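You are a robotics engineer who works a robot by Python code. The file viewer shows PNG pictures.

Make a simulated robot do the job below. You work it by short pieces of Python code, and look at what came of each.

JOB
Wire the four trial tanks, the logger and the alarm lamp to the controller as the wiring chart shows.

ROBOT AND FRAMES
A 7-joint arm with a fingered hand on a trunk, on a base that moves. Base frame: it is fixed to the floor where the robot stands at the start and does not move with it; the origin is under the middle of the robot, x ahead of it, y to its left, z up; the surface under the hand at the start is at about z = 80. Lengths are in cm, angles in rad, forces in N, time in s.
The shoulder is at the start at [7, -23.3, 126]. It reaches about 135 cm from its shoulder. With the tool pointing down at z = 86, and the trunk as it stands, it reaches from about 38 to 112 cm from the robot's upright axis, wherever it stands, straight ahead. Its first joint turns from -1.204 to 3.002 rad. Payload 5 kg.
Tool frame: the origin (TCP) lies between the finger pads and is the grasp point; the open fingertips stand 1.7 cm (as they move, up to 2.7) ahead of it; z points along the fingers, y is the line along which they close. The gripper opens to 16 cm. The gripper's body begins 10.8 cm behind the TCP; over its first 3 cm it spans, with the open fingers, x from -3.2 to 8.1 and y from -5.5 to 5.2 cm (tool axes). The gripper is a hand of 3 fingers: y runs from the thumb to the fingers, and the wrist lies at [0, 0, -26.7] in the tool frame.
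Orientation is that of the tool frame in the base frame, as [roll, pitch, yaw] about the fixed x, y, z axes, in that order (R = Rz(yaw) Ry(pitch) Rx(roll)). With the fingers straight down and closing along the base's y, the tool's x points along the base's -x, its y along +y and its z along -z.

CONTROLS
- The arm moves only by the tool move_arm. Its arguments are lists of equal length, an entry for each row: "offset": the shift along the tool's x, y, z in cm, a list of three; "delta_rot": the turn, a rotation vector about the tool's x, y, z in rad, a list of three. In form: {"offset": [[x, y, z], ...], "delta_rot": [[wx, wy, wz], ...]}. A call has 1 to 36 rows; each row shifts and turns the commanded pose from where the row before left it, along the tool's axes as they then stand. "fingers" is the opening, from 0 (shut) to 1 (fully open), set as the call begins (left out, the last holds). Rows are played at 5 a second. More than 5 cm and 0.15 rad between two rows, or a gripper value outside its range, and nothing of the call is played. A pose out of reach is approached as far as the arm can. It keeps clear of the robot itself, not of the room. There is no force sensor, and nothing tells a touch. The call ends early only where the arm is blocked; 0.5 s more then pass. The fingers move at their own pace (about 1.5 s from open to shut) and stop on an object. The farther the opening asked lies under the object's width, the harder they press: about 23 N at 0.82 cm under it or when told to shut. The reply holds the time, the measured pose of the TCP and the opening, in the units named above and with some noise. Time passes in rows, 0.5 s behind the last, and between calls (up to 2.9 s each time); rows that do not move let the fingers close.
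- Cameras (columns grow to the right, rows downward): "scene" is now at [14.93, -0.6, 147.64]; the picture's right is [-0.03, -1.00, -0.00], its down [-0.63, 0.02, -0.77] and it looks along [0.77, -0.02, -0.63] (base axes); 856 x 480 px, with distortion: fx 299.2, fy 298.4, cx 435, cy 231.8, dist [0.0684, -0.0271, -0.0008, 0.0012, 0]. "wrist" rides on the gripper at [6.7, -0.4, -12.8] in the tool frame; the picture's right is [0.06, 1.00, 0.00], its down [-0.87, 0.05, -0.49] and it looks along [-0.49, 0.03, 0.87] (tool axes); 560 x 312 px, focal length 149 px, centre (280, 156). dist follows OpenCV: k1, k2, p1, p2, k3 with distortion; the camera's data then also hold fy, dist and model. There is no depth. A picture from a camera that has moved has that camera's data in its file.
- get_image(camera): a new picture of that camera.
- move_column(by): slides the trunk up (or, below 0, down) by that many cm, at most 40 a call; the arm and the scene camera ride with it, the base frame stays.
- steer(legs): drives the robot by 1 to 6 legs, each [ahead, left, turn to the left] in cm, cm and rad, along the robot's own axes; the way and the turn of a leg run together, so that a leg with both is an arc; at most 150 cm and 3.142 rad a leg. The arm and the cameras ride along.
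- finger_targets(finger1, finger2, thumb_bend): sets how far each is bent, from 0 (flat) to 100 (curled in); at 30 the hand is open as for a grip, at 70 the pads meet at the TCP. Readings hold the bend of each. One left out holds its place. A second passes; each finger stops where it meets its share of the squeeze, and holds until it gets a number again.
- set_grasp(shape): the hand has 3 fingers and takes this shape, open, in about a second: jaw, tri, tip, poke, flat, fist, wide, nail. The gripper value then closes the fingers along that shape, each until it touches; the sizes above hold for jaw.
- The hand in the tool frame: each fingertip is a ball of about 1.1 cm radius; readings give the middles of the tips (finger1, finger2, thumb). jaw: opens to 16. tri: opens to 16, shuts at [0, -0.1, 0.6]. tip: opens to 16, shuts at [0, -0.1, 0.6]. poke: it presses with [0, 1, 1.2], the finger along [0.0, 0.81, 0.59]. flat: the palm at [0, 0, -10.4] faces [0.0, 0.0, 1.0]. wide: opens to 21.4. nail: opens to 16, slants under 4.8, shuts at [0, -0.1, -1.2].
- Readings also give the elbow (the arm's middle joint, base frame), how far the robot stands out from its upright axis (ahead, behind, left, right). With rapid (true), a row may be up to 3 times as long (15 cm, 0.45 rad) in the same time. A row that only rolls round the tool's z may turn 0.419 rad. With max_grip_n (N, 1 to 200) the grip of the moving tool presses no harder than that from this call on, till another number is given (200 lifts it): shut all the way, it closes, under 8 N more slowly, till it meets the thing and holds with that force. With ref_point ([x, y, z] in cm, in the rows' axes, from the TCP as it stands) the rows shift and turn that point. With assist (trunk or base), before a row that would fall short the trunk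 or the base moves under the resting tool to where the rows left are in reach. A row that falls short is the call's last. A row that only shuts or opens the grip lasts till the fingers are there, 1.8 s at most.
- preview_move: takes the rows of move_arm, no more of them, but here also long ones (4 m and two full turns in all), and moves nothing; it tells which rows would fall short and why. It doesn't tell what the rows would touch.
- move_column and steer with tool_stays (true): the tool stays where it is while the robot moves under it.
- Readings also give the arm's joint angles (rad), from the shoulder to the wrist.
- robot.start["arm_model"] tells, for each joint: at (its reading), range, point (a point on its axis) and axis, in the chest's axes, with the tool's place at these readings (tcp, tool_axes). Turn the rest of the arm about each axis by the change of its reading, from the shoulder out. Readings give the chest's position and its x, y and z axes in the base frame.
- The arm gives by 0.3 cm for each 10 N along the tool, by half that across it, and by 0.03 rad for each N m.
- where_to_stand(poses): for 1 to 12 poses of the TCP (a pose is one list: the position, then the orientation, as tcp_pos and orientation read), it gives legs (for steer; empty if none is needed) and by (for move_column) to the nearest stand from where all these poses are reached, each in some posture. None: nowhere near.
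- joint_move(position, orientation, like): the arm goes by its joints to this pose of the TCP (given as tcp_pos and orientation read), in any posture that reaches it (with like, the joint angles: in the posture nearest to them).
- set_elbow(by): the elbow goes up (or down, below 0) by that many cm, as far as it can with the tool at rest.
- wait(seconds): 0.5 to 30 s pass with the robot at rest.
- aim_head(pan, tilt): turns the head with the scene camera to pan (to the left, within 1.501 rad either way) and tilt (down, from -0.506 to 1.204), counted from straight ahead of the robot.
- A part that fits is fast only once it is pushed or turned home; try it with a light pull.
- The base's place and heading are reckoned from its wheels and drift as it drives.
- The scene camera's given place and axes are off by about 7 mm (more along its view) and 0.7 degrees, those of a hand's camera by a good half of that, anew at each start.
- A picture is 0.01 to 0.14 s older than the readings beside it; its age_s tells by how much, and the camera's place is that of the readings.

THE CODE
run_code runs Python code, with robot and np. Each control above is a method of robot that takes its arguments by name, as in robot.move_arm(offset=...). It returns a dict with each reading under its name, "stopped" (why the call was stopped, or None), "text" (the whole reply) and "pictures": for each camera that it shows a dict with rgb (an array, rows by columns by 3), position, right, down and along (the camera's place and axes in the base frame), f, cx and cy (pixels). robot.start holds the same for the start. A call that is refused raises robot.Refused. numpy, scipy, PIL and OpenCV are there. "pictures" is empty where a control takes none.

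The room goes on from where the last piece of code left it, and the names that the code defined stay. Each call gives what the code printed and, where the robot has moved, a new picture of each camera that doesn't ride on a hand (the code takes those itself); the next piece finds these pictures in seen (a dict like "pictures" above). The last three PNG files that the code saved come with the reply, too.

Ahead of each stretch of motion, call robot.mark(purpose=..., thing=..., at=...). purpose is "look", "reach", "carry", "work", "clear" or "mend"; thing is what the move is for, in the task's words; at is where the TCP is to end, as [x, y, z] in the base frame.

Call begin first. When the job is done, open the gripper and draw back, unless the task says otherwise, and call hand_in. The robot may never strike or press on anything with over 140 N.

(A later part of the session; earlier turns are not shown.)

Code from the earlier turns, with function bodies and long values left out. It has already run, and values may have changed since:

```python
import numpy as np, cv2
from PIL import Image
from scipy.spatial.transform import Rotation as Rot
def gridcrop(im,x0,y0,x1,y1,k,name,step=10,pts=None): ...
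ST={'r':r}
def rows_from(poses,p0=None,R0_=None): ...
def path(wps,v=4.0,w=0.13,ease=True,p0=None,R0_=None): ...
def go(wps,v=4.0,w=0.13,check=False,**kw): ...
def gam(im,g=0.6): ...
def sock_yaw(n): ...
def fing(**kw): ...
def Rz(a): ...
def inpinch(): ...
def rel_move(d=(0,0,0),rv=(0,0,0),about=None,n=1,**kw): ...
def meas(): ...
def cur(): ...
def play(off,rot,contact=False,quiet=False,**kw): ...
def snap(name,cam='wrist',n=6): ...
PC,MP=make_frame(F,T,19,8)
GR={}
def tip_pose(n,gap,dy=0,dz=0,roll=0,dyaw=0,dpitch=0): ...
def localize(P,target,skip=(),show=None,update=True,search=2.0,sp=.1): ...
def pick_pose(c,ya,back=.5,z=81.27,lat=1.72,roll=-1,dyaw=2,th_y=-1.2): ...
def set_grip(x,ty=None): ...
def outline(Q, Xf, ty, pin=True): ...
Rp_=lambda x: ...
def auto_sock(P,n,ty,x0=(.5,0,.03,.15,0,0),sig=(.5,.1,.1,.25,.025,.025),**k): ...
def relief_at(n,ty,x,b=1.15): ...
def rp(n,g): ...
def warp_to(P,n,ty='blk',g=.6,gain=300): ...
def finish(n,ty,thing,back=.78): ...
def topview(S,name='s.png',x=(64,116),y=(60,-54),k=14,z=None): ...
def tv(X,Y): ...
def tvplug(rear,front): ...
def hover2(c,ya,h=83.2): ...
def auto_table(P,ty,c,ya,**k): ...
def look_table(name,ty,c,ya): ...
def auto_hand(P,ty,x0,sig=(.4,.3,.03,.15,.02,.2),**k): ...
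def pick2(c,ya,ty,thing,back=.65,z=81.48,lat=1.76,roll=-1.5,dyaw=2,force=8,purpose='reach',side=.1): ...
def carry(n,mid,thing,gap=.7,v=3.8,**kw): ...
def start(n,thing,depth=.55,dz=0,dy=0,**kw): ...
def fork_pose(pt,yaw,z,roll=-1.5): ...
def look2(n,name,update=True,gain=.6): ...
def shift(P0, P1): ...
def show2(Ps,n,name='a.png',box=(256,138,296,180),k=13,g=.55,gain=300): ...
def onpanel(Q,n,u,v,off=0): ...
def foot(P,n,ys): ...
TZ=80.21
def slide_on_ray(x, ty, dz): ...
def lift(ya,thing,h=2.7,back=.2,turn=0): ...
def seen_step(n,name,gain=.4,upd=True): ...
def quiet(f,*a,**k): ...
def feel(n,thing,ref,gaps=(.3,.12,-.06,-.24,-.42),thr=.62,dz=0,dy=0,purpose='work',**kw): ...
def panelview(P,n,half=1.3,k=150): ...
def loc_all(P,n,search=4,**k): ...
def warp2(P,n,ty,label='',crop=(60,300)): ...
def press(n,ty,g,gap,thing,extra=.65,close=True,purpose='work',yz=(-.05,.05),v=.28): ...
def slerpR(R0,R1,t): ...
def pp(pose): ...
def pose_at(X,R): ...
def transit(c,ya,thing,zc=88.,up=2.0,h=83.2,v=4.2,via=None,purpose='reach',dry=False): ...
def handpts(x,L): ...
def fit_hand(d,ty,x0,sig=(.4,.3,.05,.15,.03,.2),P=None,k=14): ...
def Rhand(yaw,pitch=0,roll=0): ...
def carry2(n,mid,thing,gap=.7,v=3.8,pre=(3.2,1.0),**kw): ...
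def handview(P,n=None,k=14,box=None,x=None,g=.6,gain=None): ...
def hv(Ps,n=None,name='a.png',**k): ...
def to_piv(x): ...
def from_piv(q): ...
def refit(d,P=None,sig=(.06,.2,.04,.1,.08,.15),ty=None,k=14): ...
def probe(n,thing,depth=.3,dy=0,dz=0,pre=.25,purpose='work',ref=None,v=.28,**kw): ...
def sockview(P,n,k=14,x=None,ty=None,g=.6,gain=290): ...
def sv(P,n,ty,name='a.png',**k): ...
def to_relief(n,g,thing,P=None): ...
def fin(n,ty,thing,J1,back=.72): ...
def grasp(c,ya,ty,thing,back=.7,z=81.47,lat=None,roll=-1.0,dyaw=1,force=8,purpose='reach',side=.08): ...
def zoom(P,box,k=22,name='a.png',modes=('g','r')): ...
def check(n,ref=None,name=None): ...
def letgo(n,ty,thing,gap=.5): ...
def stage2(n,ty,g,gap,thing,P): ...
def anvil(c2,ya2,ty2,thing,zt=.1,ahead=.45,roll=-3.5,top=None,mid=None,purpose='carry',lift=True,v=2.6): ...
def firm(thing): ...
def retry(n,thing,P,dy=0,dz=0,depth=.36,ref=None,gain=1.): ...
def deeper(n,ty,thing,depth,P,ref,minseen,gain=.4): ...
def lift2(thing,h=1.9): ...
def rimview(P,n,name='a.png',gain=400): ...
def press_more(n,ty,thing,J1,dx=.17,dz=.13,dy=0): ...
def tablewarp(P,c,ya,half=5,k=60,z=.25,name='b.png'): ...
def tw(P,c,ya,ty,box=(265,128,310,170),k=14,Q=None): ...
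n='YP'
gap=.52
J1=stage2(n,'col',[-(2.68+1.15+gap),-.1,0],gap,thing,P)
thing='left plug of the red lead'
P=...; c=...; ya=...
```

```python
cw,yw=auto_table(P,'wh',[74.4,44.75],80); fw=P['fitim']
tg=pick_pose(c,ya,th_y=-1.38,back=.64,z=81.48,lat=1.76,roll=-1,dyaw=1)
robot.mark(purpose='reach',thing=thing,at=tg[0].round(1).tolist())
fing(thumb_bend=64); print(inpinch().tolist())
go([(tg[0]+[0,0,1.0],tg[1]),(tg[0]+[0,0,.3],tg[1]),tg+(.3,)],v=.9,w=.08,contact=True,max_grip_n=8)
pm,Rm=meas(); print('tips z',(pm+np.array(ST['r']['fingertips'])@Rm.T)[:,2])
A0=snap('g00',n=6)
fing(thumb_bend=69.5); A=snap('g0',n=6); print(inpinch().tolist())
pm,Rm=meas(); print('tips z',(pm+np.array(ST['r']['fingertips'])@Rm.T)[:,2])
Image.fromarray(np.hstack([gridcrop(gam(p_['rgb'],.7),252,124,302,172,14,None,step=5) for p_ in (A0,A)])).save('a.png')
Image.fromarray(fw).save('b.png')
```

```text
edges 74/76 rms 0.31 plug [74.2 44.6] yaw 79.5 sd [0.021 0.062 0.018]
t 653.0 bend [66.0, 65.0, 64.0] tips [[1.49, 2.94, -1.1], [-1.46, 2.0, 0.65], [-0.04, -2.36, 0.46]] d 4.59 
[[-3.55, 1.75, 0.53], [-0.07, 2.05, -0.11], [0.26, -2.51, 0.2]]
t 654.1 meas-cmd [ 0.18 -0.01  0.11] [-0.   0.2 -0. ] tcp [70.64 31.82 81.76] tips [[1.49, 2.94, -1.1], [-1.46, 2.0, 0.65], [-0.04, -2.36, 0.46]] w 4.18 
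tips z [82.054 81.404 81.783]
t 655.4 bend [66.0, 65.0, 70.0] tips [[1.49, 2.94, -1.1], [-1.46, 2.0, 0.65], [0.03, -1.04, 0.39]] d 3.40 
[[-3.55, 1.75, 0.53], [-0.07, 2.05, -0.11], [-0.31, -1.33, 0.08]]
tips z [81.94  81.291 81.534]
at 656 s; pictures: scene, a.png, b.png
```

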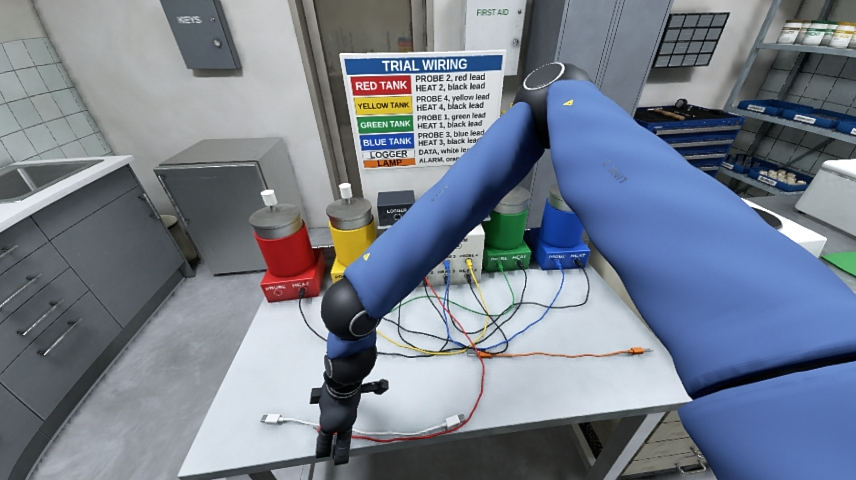

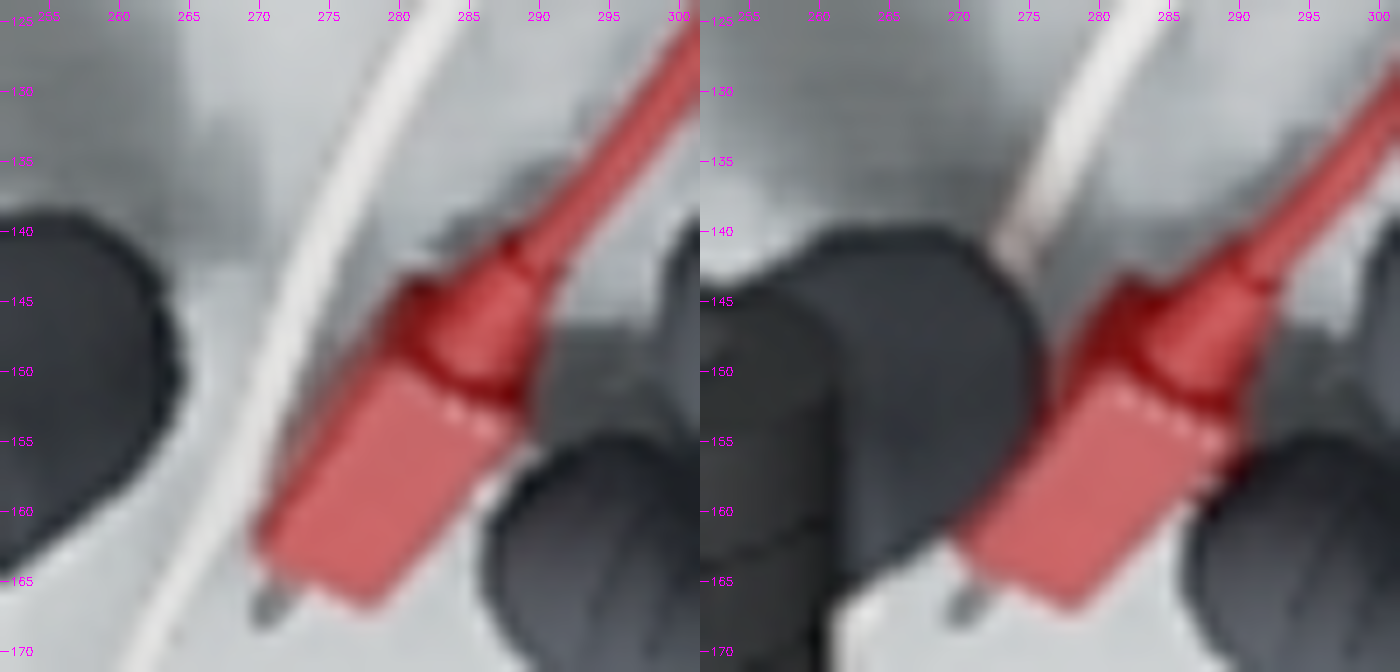

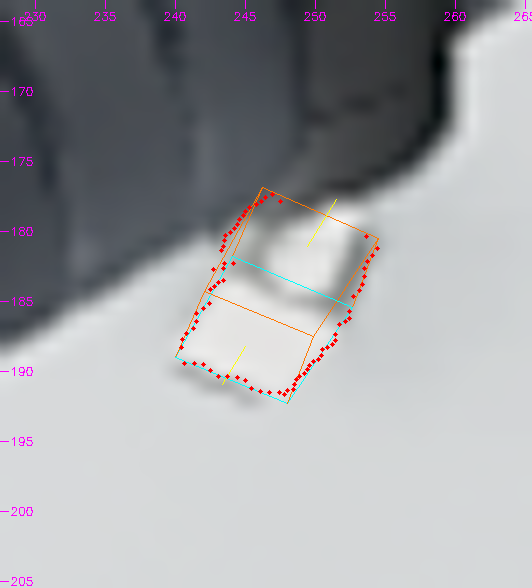

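```python
fing(finger2=75); B=snap('g1',n=8); p,R=cur(); zs=[p[2],meas()[0][2]-.05,meas()[0][2]-.05]
zp=TZ+.56-(np.mean(zs)+(R@PC)[2]); print('hand z',np.round(zs,2),'plug z in pinch %.2f'%zp,inpinch().tolist())
x=auto_hand(B,'col',[.64,-.1,zp,-.05,0,.05],sig=(.3,.2,.03,.1,.02,.15)); set_grip(x,'col')
Image.fromarray(np.hstack([gridcrop(gam(p_['rgb'],.6),258,136,296,178,14,None,step=5) for p_ in (A,B)]+[B['fitim']])).save('a.png')
```

```text
t 656.9 bend [66.0, 68.0, 70.0] tips [[1.49, 2.94, -1.1], [-1.48, 1.54, 0.57], [-0.08, -1.32, 0.62]] d 3.18 
hand z [81.76 81.7  81.7 ] plug z in pinch -0.62 [[-3.55, 1.75, 0.53], [0.1, 1.64, 0.04], [-0.04, -1.54, -0.07]]
edges 45/80 rms 0.19 in hand [ 0.48  0.02 -0.62] [-2.5  0.2  9. ] sd [0.05 0.02 0.03] [0.7 1.  2.4]
tip in pinch [ 3.22 -0.1  -0.61]
at 657 s; pictures: scene, a.png
```

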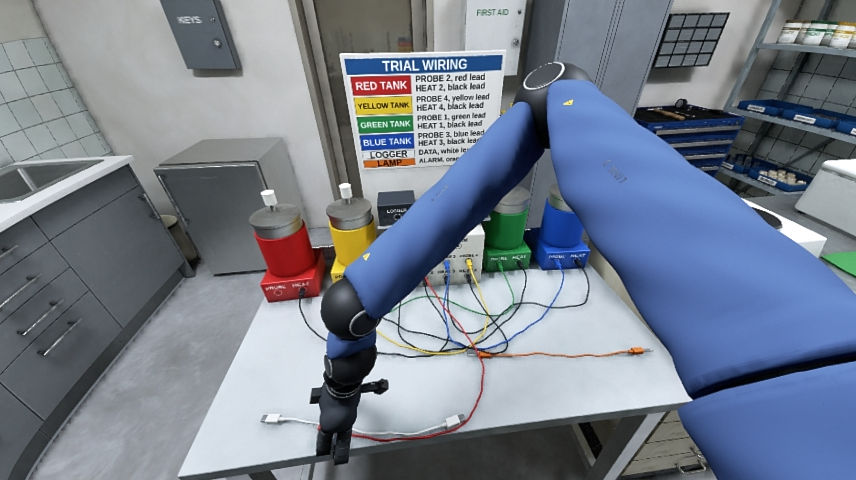

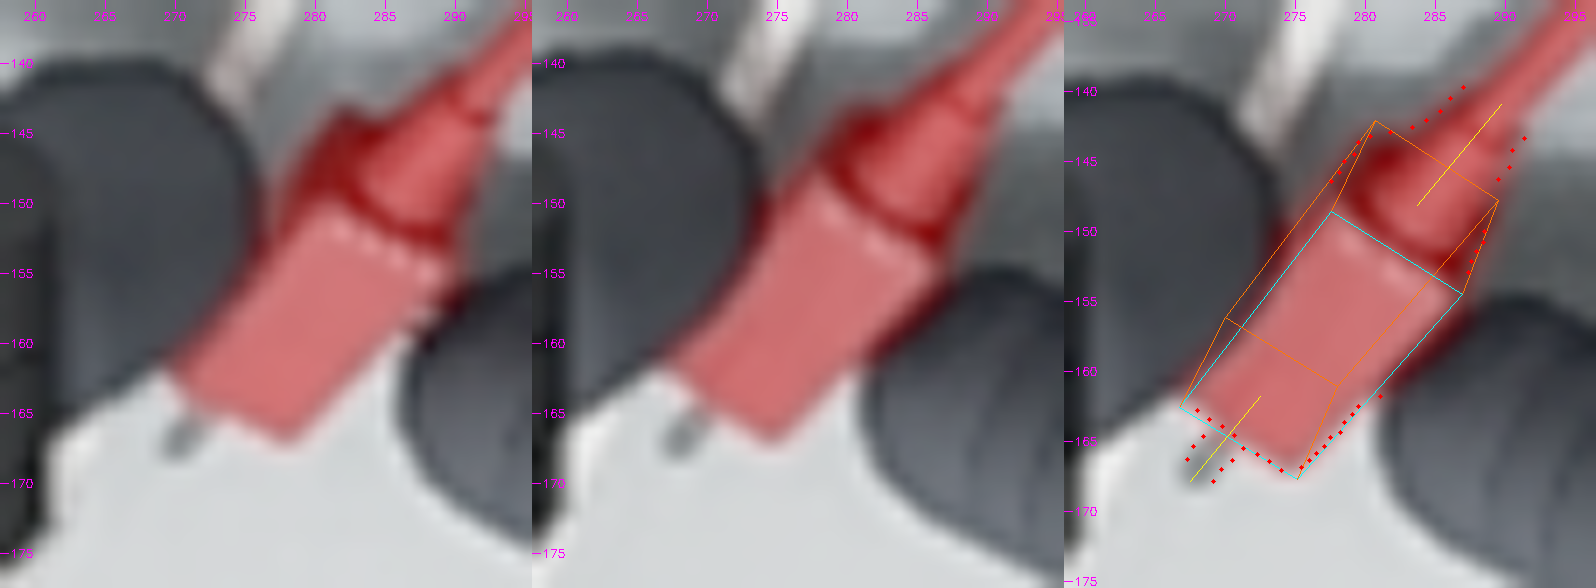

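```python
p,R=cur(); robot.mark(purpose='carry',thing=thing,at=(p+[0,0,1.0]).round(1).tolist())
off,rot=rows_from([(p+[0,0,z],R) for z in (.2,.55,1.0)]); play(off,rot)
C=snap('g2',n=8); print(inpinch().tolist()); shift(B,C)
tablewarp(C,c,ya,half=6,k=70,z=.22)
Image.fromarray(np.hstack([gridcrop(gam(p_['rgb'],.6),252,124,302,172,14,None,step=5) for p_ in (B,C)])).save('a.png')
```

```text
t 658.2 meas-cmd [0.09 0.11 0.15] [-0.  0. -0.] tcp [70.68 31.88 82.84] tips [[1.49, 2.94, -1.1], [-1.53, 1.36, 0.49], [-0.02, -1.39, 0.63]] w 3.29 
[[-3.55, 1.75, 0.53], [0.18, 1.49, 0.15], [-0.06, -1.63, -0.09]]
plug shift px [-0.625  0.   ] match 0.50
at 658 s; pictures: scene, b.png, a.png
```

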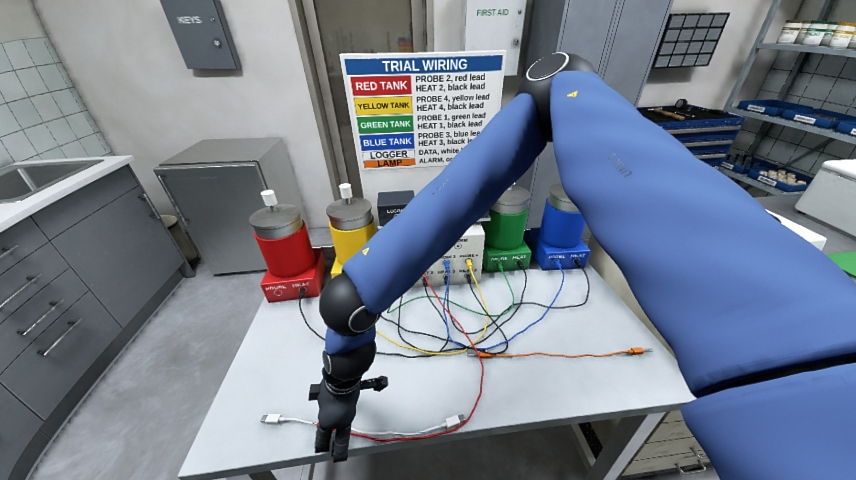

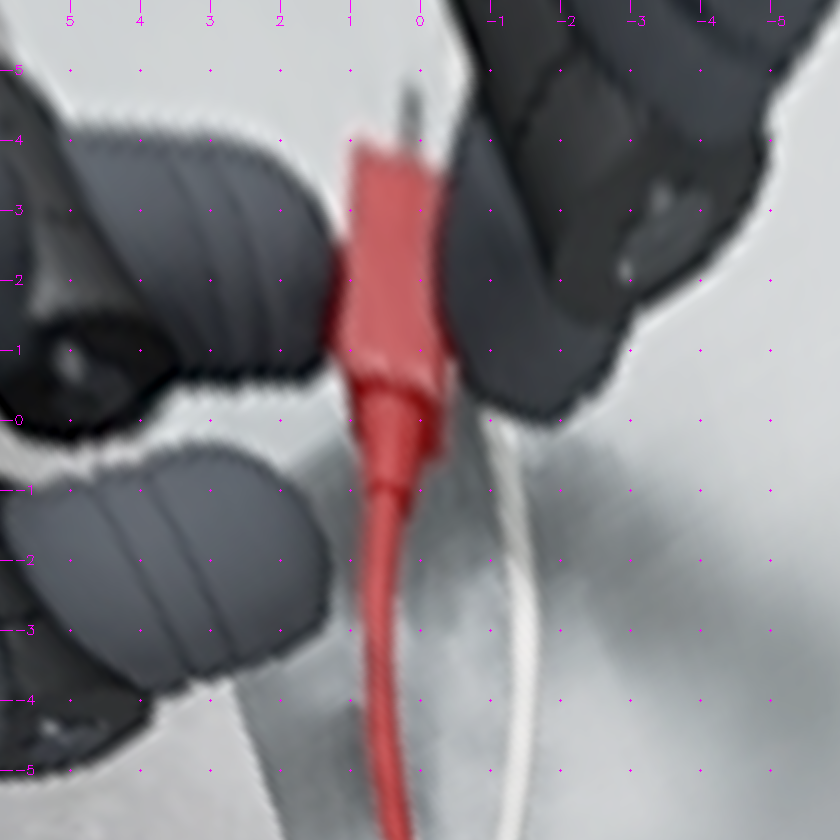

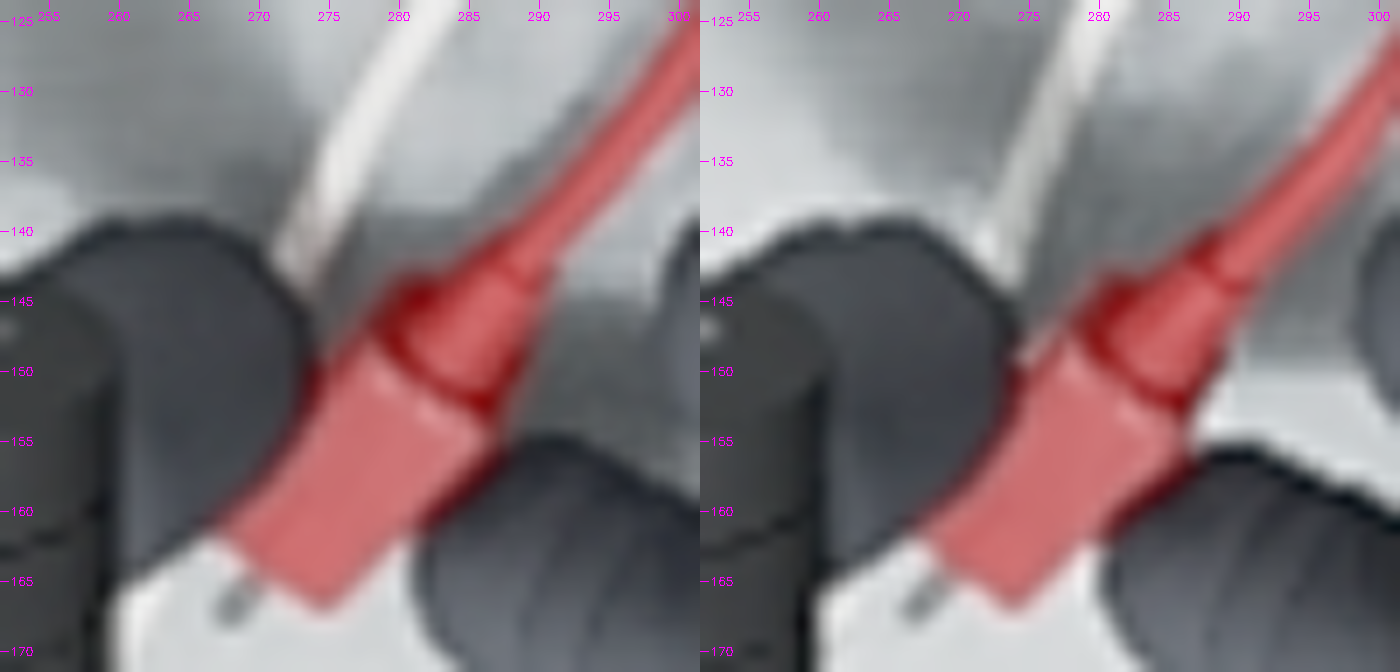

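```python
x=GR['x'].copy(); x[1]=-.04; x[3]=np.radians(-3); set_grip(x,'col')
cc=c+Rz(ya)@np.array([.3,-1.02,0]); print(cc)
x=GR['x']; roll=-3.5; Rp=Rz(ya+13.5-np.degrees(x[3]))@Rot.from_euler('x',roll,degrees=True).as_matrix(); R=Rp@MP.T
X=np.array([cc[0],cc[1],TZ+.4+.56])-Rp@x[:3]; tg=pose_at([X[0],X[1],81.24],R); print(X,pp(cur()))
robot.mark(purpose='carry',thing=thing+', firming the grip on the way',at=tg[0].round(1).tolist())
go([pose_at(X+[0,0,.55],R),pose_at(X+[0,0,.15],R)+(.4,),tg+(.3,)],v=.7,w=.1,contact=True)
An=snap('An',n=8); pz=np.mean([pp(meas())[2]-.05 for _ in range(4)]); print('pinch z %.2f plug z in pinch %.2f'%(pz,TZ+.96-pz),inpinch().tolist())
hv([C,An],box=(254,130,300,178),k=15)
```

```text
tip in pinch [ 3.22 -0.18 -0.61]
[71.661 33.191 80.77 ]
[71.565 32.718 81.784] [70.589 32.75  82.51 ]
t 660.4 meas-cmd [ 0.04 -0.03  0.02] [ 0.3  0.1 -0.3] tcp [71.87 31.9  81.59] tips [[1.49, 2.94, -1.1], [-1.54, 1.19, 0.54], [-0.02, -1.56, 0.5]] w 3.41 
pinch z 81.32 plug z in pinch -0.15 [[-3.55, 1.75, 0.53], [0.27, 1.34, 0.13], [-0.04, -1.79, 0.06]]
at 661 s; pictures: scene, a.png
```

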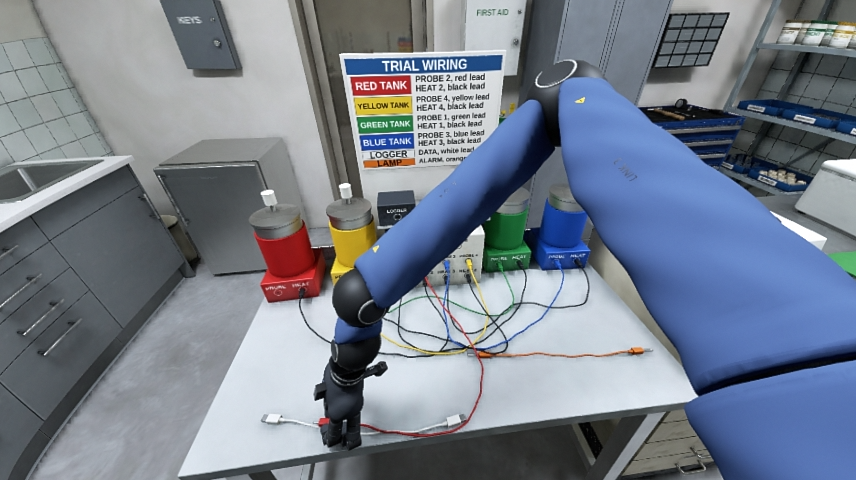

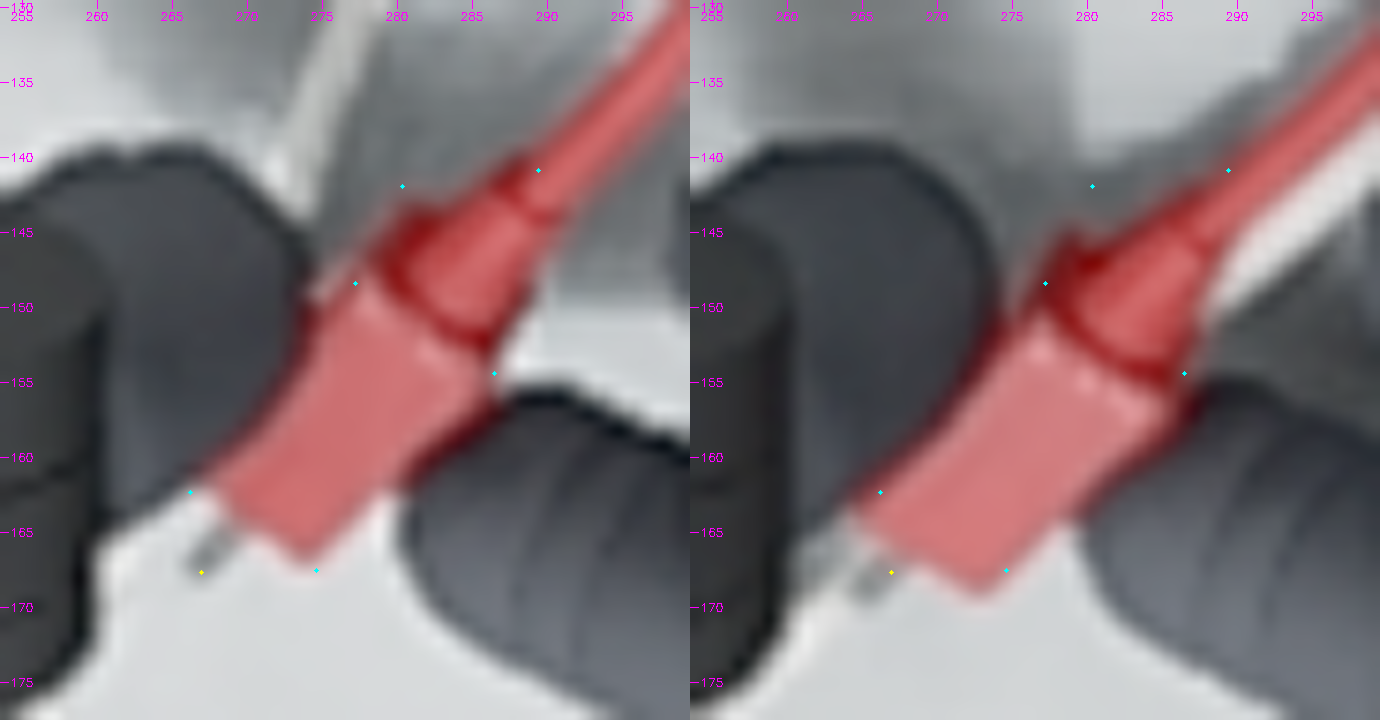

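```python
An=snap('An',n=16)
a=gridcrop(gam(An['rgb'],.7),258,138,296,174,20,None,step=2); b=gridcrop(gam(C['rgb'],.7),258,138,296,174,20,None,step=2)
Image.fromarray(np.hstack([b,a])).save('a.png')
xa=auto_hand(dict(An),'col',[.5,-.2,-.3,-.08,0,.05],sig=(.04,.2,.3,.1,.04,.15))
xc=auto_hand(dict(C),'col',[.5,-.1,-.6,-.08,0,.05],sig=(.04,.2,.3,.1,.04,.15))
print(np.mean([pp(meas())[2]-.05 for _ in range(6)]))
```

```text
edges 38/78 rms 0.19 in hand [ 0.5  -0.14 -0.21] [-4.2 -0.5  6.5] sd [0.04 0.02 0.05] [0.9 1.8 2.9]
edges 45/80 rms 0.16 in hand [ 0.5  -0.01 -0.61] [-4.1 -0.3 13. ] sd [0.04 0.02 0.05] [0.9 1.8 2.2]
81.31570424965308
at 661 s; pictures: a.png
```

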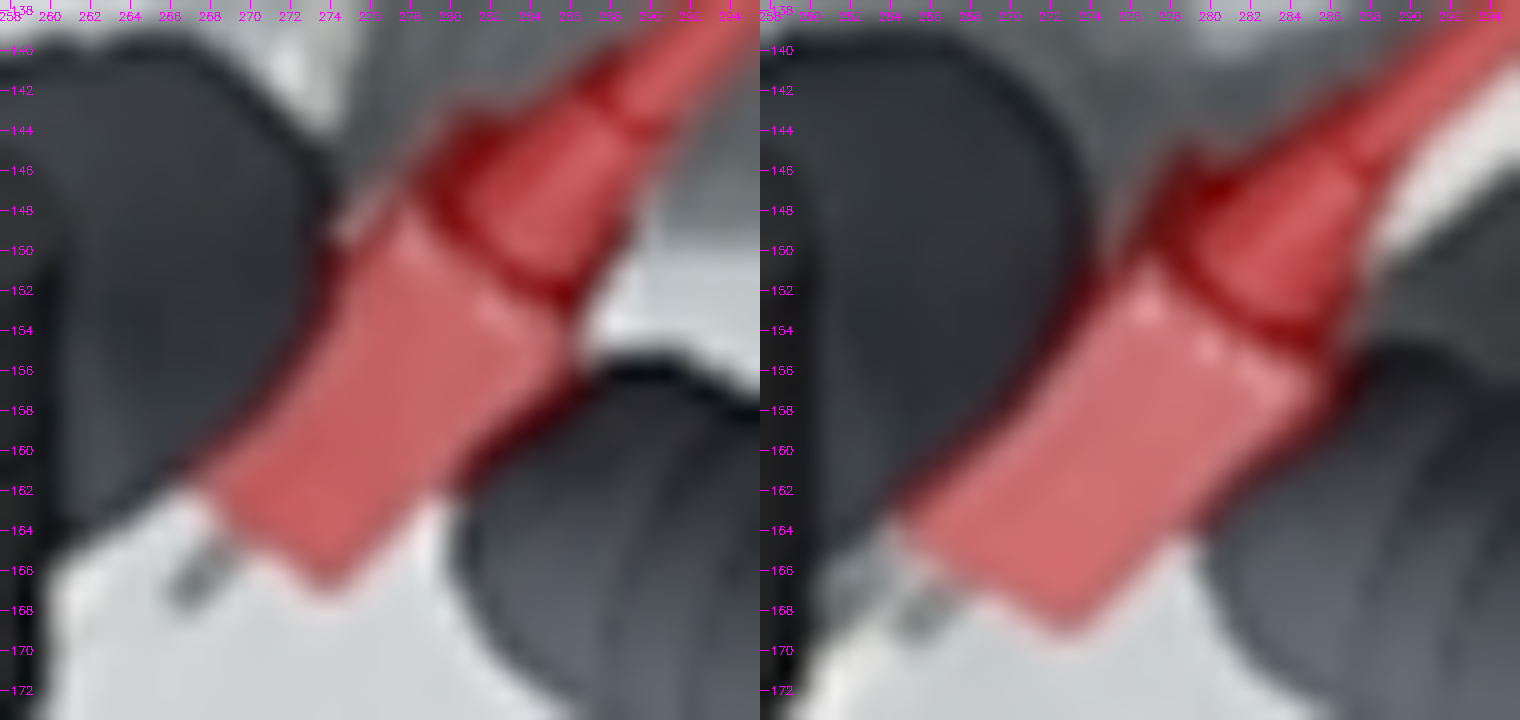

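```python
robot.mark(purpose='carry',thing=thing+', firming the grip',at=(cur()[0]-[0,0,.07]).round(1).tolist())
rel_move([0,0,-.07],contact=True,max_grip_n=200,quiet=True); fing(finger2=73,thumb_bend=70)
An2=snap('An2',n=12); print(inpinch().tolist(), np.mean([pp(meas())[2]-.05 for _ in range(6)]))
x=auto_hand(An2,'col',[.55,-.2,-.18,-.15,0,.05],sig=(.1,.2,.08,.1,.04,.15))
Image.fromarray(np.hstack([gridcrop(gam(p_['rgb'],.6),258,136,296,178,14,None,step=5) for p_ in (An,An2)]+[An2['fitim']])).save('a.png')
```

```text
t 662.6 bend [65.0, 69.0, 69.0] tips [[1.49, 2.94, -1.1], [-1.55, 1.42, 0.44], [0.06, -1.15, 0.26]] d 3.04 
[[-3.55, 1.75, 0.53], [0.16, 1.56, 0.2], [-0.34, -1.44, 0.21]] 81.30378306931651
edges 35/78 rms 0.30 in hand [ 0.4   0.02 -0.21] [-14.4  -0.   -5.6] sd [0.09 0.04 0.08] [1.3 1.8 5.5]
at 663 s; pictures: scene, a.png
```

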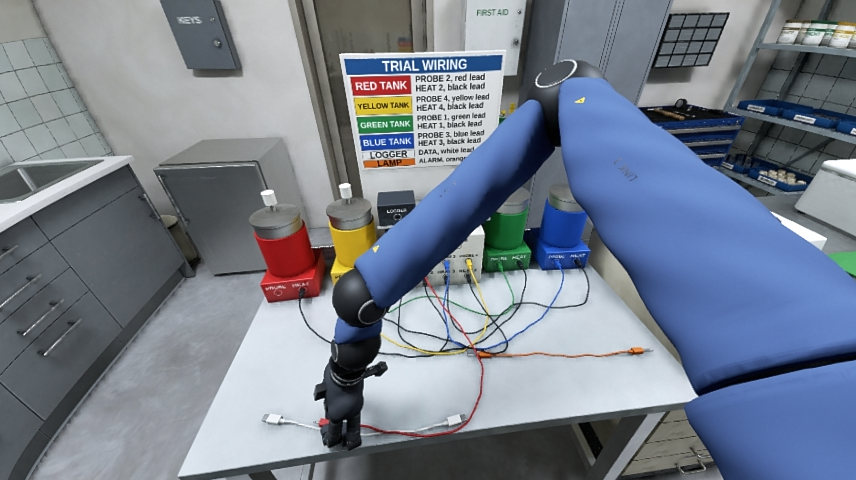

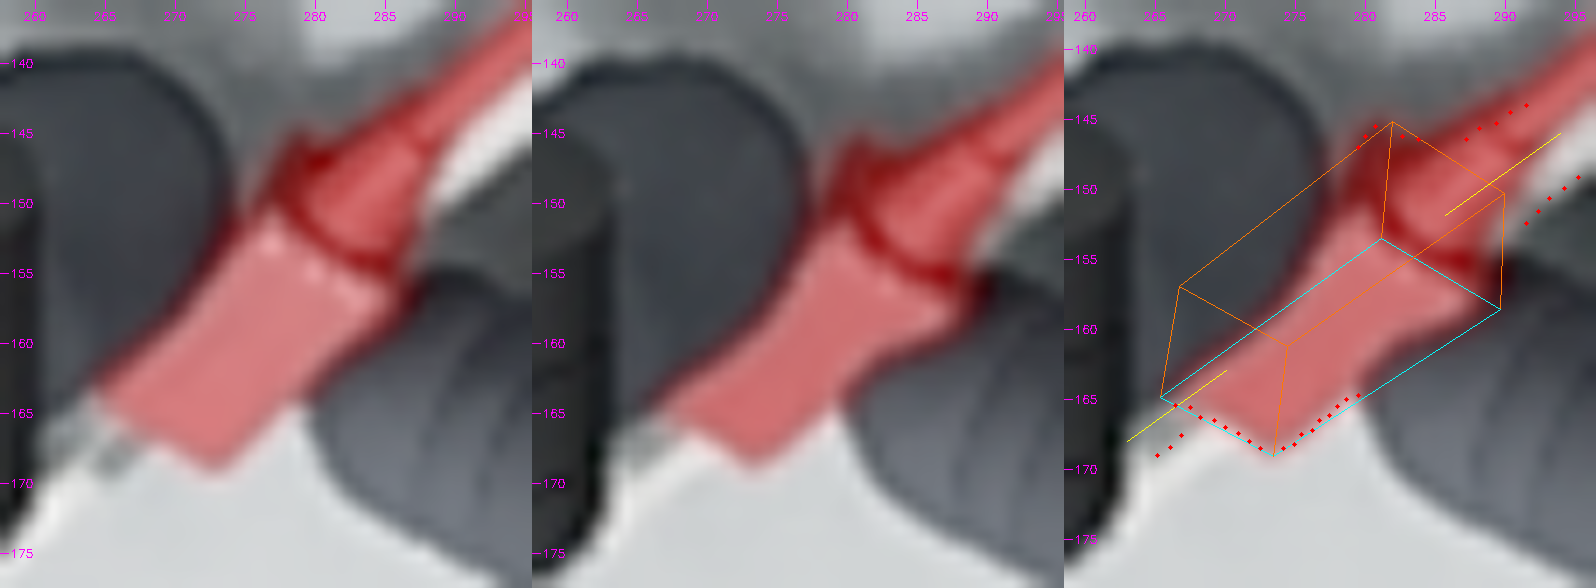

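```python
p,R=cur(); robot.mark(purpose='carry',thing=thing,at=(p+[0,-.4,2.5]).round(1).tolist())
off,rot=rows_from([(p+[0,-.15*z,z],R) for z in (.3,.9,1.7,2.5)]); play(off,rot)
C=snap('g2',n=12); print(inpinch().tolist()); shift(An2,C)
Image.fromarray(np.hstack([gridcrop(gam(p_['rgb'],.7),258,138,298,174,19,None,step=2) for p_ in (An2,C)])).save('a.png')
```

```text
t 664.2 meas-cmd [ 0.04  0.   -0.07] [ 0.2  0.2 -0.2] tcp [71.89 31.53 83.98] tips [[1.49, 2.94, -1.1], [-1.55, 1.42, 0.44], [-0.02, -1.08, 0.5]] w 3.01 
[[-3.55, 1.75, 0.53], [0.16, 1.56, 0.2], [-0.22, -1.35, -0.0]]
plug shift px [-6.    5.25] match 0.68
at 664 s; pictures: scene, a.png
```

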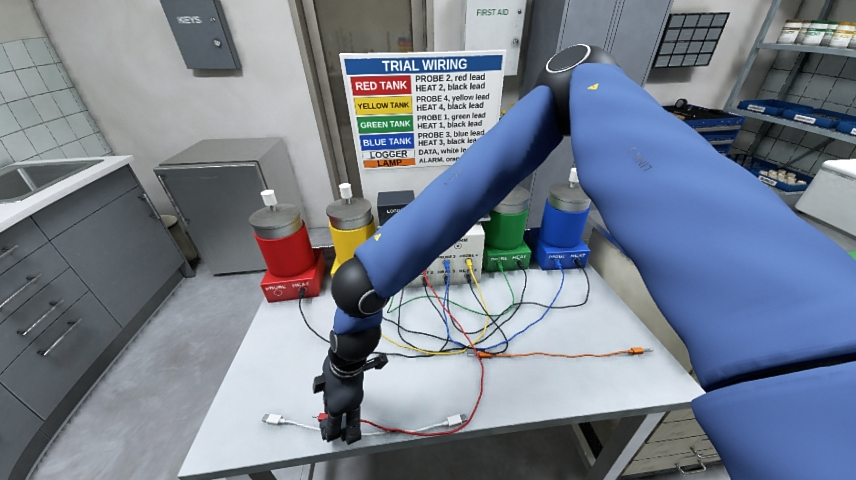

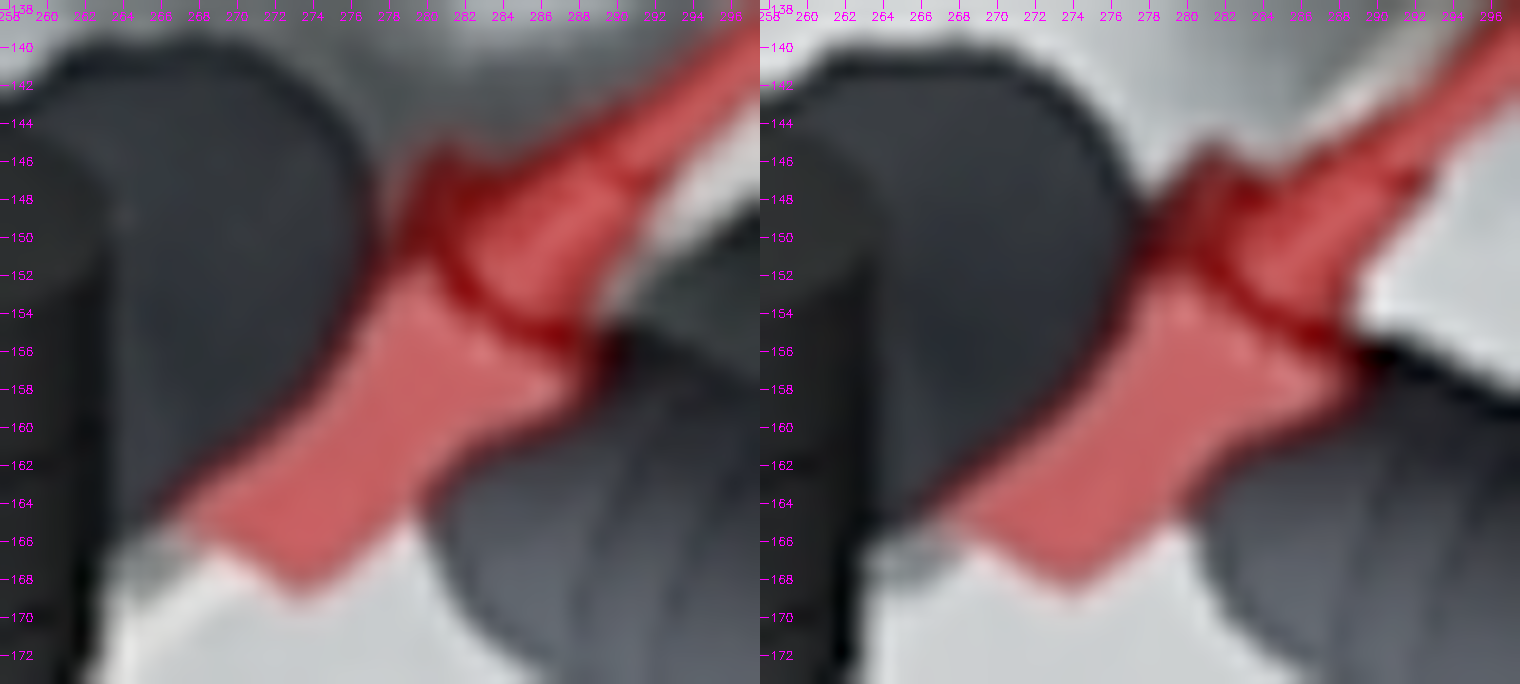

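```python
x=fit_hand({(-1,-1,1):(280.1,151.4),(-1,1,1):(289.1,157.8),(1,1,1):(274.0,169.0),(1,-1,1):(266.2,164.6),(-1,-1,-1):(281.4,144.6),'r':(290.9,145.3)},'col',[.5,0,-.22,-.15,0,.05],sig=(.3,.3,.06,.2,.03,.3),P=C)
xr=x.copy(); x0=x.copy(); x0[5]=0; set_grip(x0,'col')
Image.fromarray(C['fitim']).save('a.png')
n='RP'; print(pp(cur()), pp(tip_pose(n,3.0,dz=.8)), np.degrees(sock_yaw(n)))
mid=[pose_at([71.5,27,93],Rhand(84))+(3,),pose_at([73.5,16,105],Rhand(70)),pose_at([83,17,111],Rhand(45)),pose_at([93,36,105],Rhand(25)),pose_at([99.5,50.5,91.5],Rhand(12))]
wps=mid+[tip_pose(n,3.0,dz=.8),tip_pose(n,.7)+(1.3,)]
off,rot=path(wps,v=4.4,w=.135); print(len(off)); print(robot.preview_move(offset=off[:36],delta_rot=rot[:36])['text'])
```

```text
in hand [ 0.41  0.04 -0.27] [-8.6 -0.8  1.4] sd [0.07 0.03 0.06] [0.8 0.9 2.1] res [-0.7  0.7 -0.6 -0.1  0.3  0.3 -0.3 -0.  -0.  -0.1  1.2 -0.7]
tip in pinch [ 3.13 -0.38 -0.31]
[71.583 32.344 83.639] [103.746  53.098  85.117] 1.876535898225938
28
every row is in reach
fingertips at the last pose, as now bent (base frame): [[102.3, 54.3, 84.7], [106.0, 54.8, 84.4], [106.1, 51.9, 84.2]]
at 664 s; pictures: scene, a.png
```

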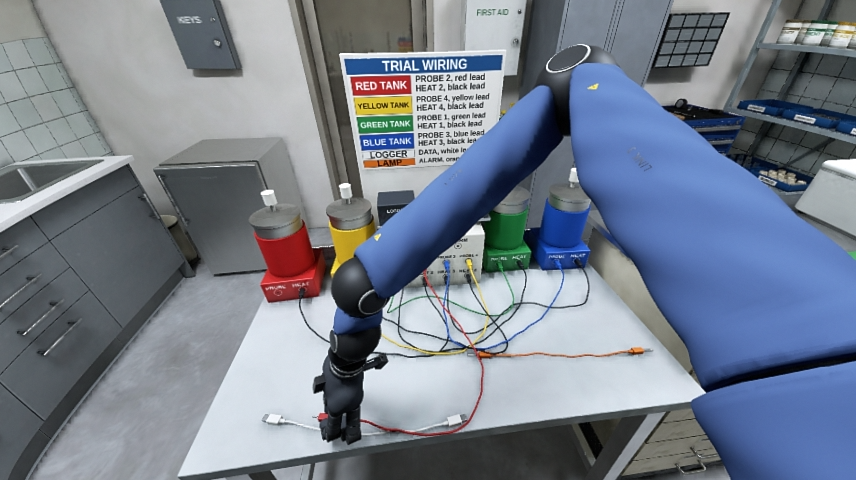

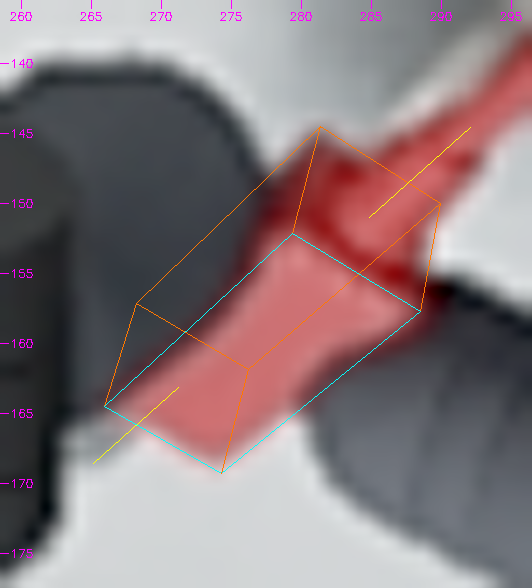

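```python
P=carry2(n,mid,thing,pre=(3.0,.8),v=4.4)
P=snap('RPb',n=16); localize(P,n,update=False); hv([C,P],n,box=(250,140,296,184),k=16,x=xr)
S=snap('S',cam='scene',n=6); topview(S)
```

```text
28 rows
t 670.9 meas-cmd [ 0.12  0.12 -0.09] [-0.   0.   0.4] tcp [105.43  52.78  84.55] tips [[1.49, 2.94, -1.1], [-1.55, 1.42, 0.44], [-0.02, -1.08, 0.5]] w 2.99 
rings RP 0.41(0.0,0.0) | seen-cmd [-0.01  0.06  0.02] [ 0. -0.  0.]
tip [-0.6   0.19 -0.06] [0.3 0.  0. ]
rings RP 0.41(0.0,0.0) | seen-cmd [-0.  0. -0.] [0. 0. 0.]
at 671 s; pictures: scene, a.png, s.png
```

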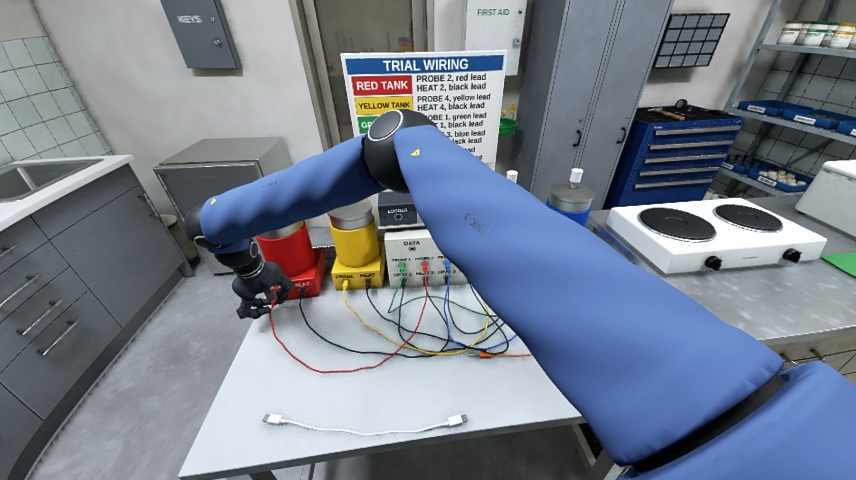

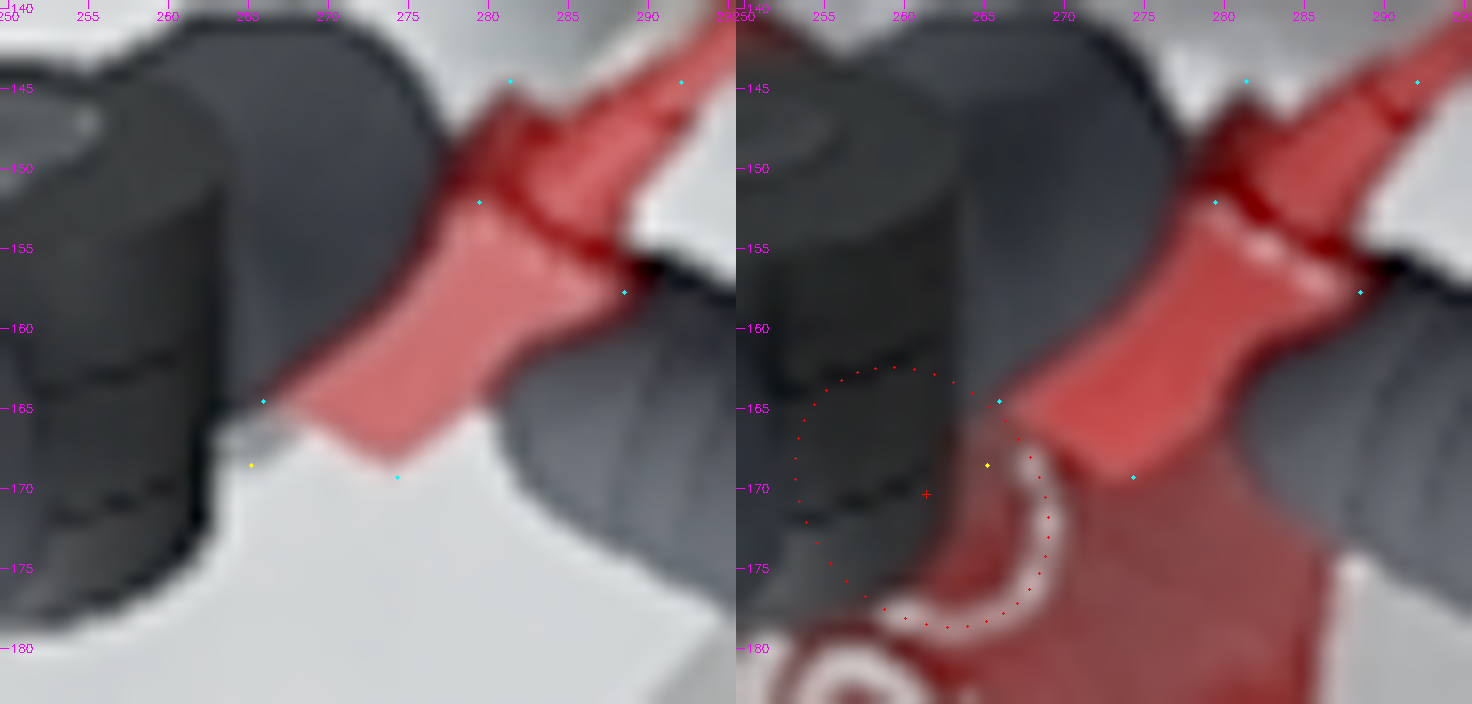

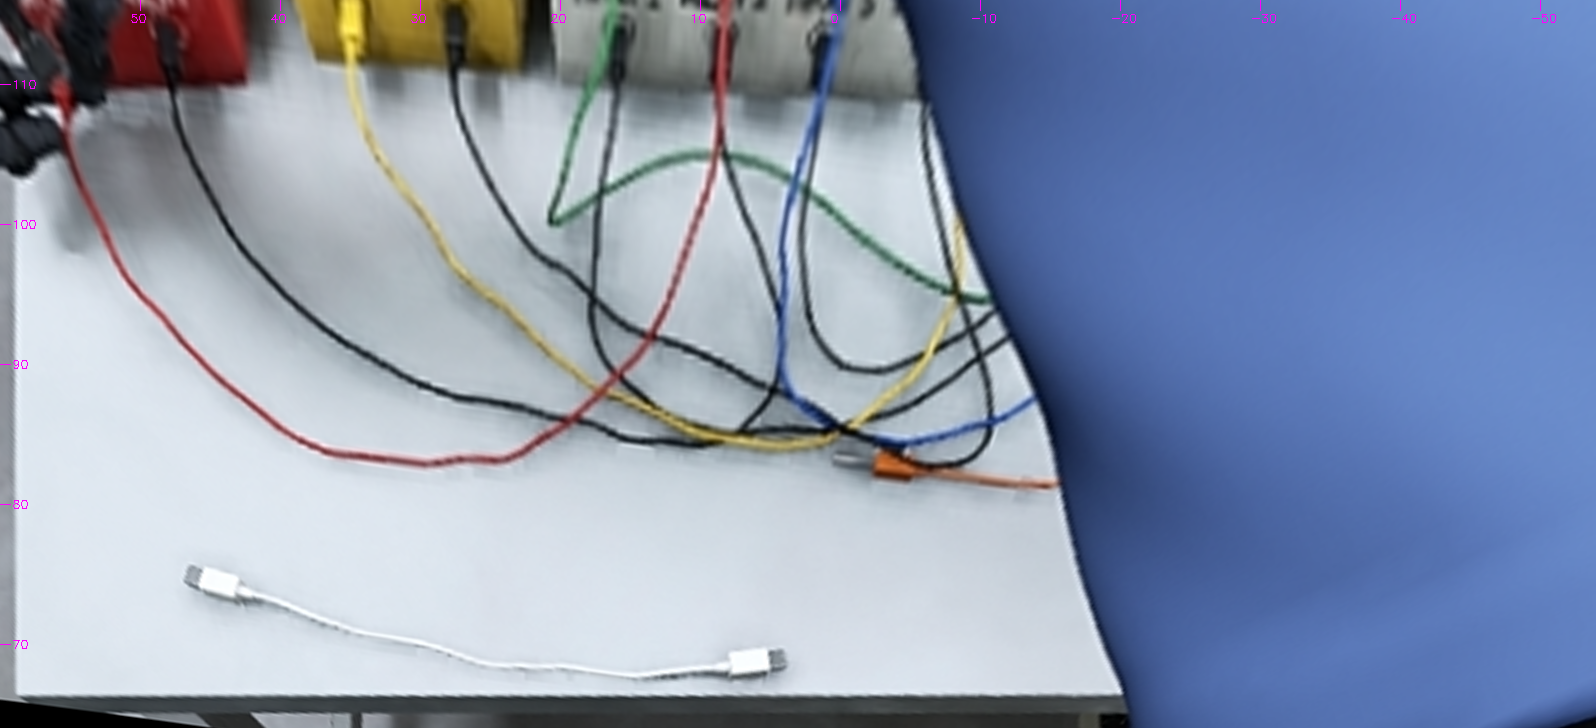

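```python
set_grip(xr,'col')
x=refit({(-1,-1,1):(279.8,151.4),(-1,1,1):(289.1,157.6),(1,1,1):(274.0,169.1),(1,-1,1):(266.0,164.5),(-1,-1,-1):(281.4,144.6),'r':(290.9,145.2),'t':(264.4,168.1)},P,sig=(.06,.25,.04,.1,.04,.15)); xr=x.copy(); x0=x.copy(); x0[5]=0; set_grip(x0,'col')
Pref=P; P=probe(n,thing,depth=.36,pre=.25,dy=.02,ref=Pref); hv([Pref,P],n,box=(250,140,296,184),k=16,x=xr)
```

```text
tip in pinch [ 3.13 -0.38 -0.31]
in hand [ 0.42  0.01 -0.28] [-9.4 -0.9  0.3] piv change [ 0.01 -0.02 -0.01] sd [0.04 0.02 0.03] [0.6 0.7 1.9] res [-0.4  0.7 -0.7  0.1  0.  -0.  -0.3 -0.1 -0.2 -0.2  1.2 -0.6  0.4  0.2]
tip in pinch [ 3.13 -0.44 -0.32]
t 672.2 meas-cmd [-0.07 -0.12 -0.01] [-0.   0.1 -0.3] tcp [106.37  52.74  84.64] tips [[1.49, 2.94, -1.1], [-1.45, 1.5, 0.46], [-0.01, -1.02, 0.47]] w 2.91 
rings RP 0.33(-0.0,0.0) | seen-cmd [ 0.04 -0.05  0.02] [-0. -0. -0.]
tip cmd [0.36 0.02 0.  ] seen [ 0.4  -0.03  0.02] [-0.  0. -0.] meas [ 0.28 -0.12 -0.02] [[-3.55, 1.75, 0.53], [0.05, 1.59, 0.14], [-0.26, -1.29, 0.01]]
plug shift px [ 0.5   -0.125] match 0.98
at 672 s; pictures: scene, a.png
```

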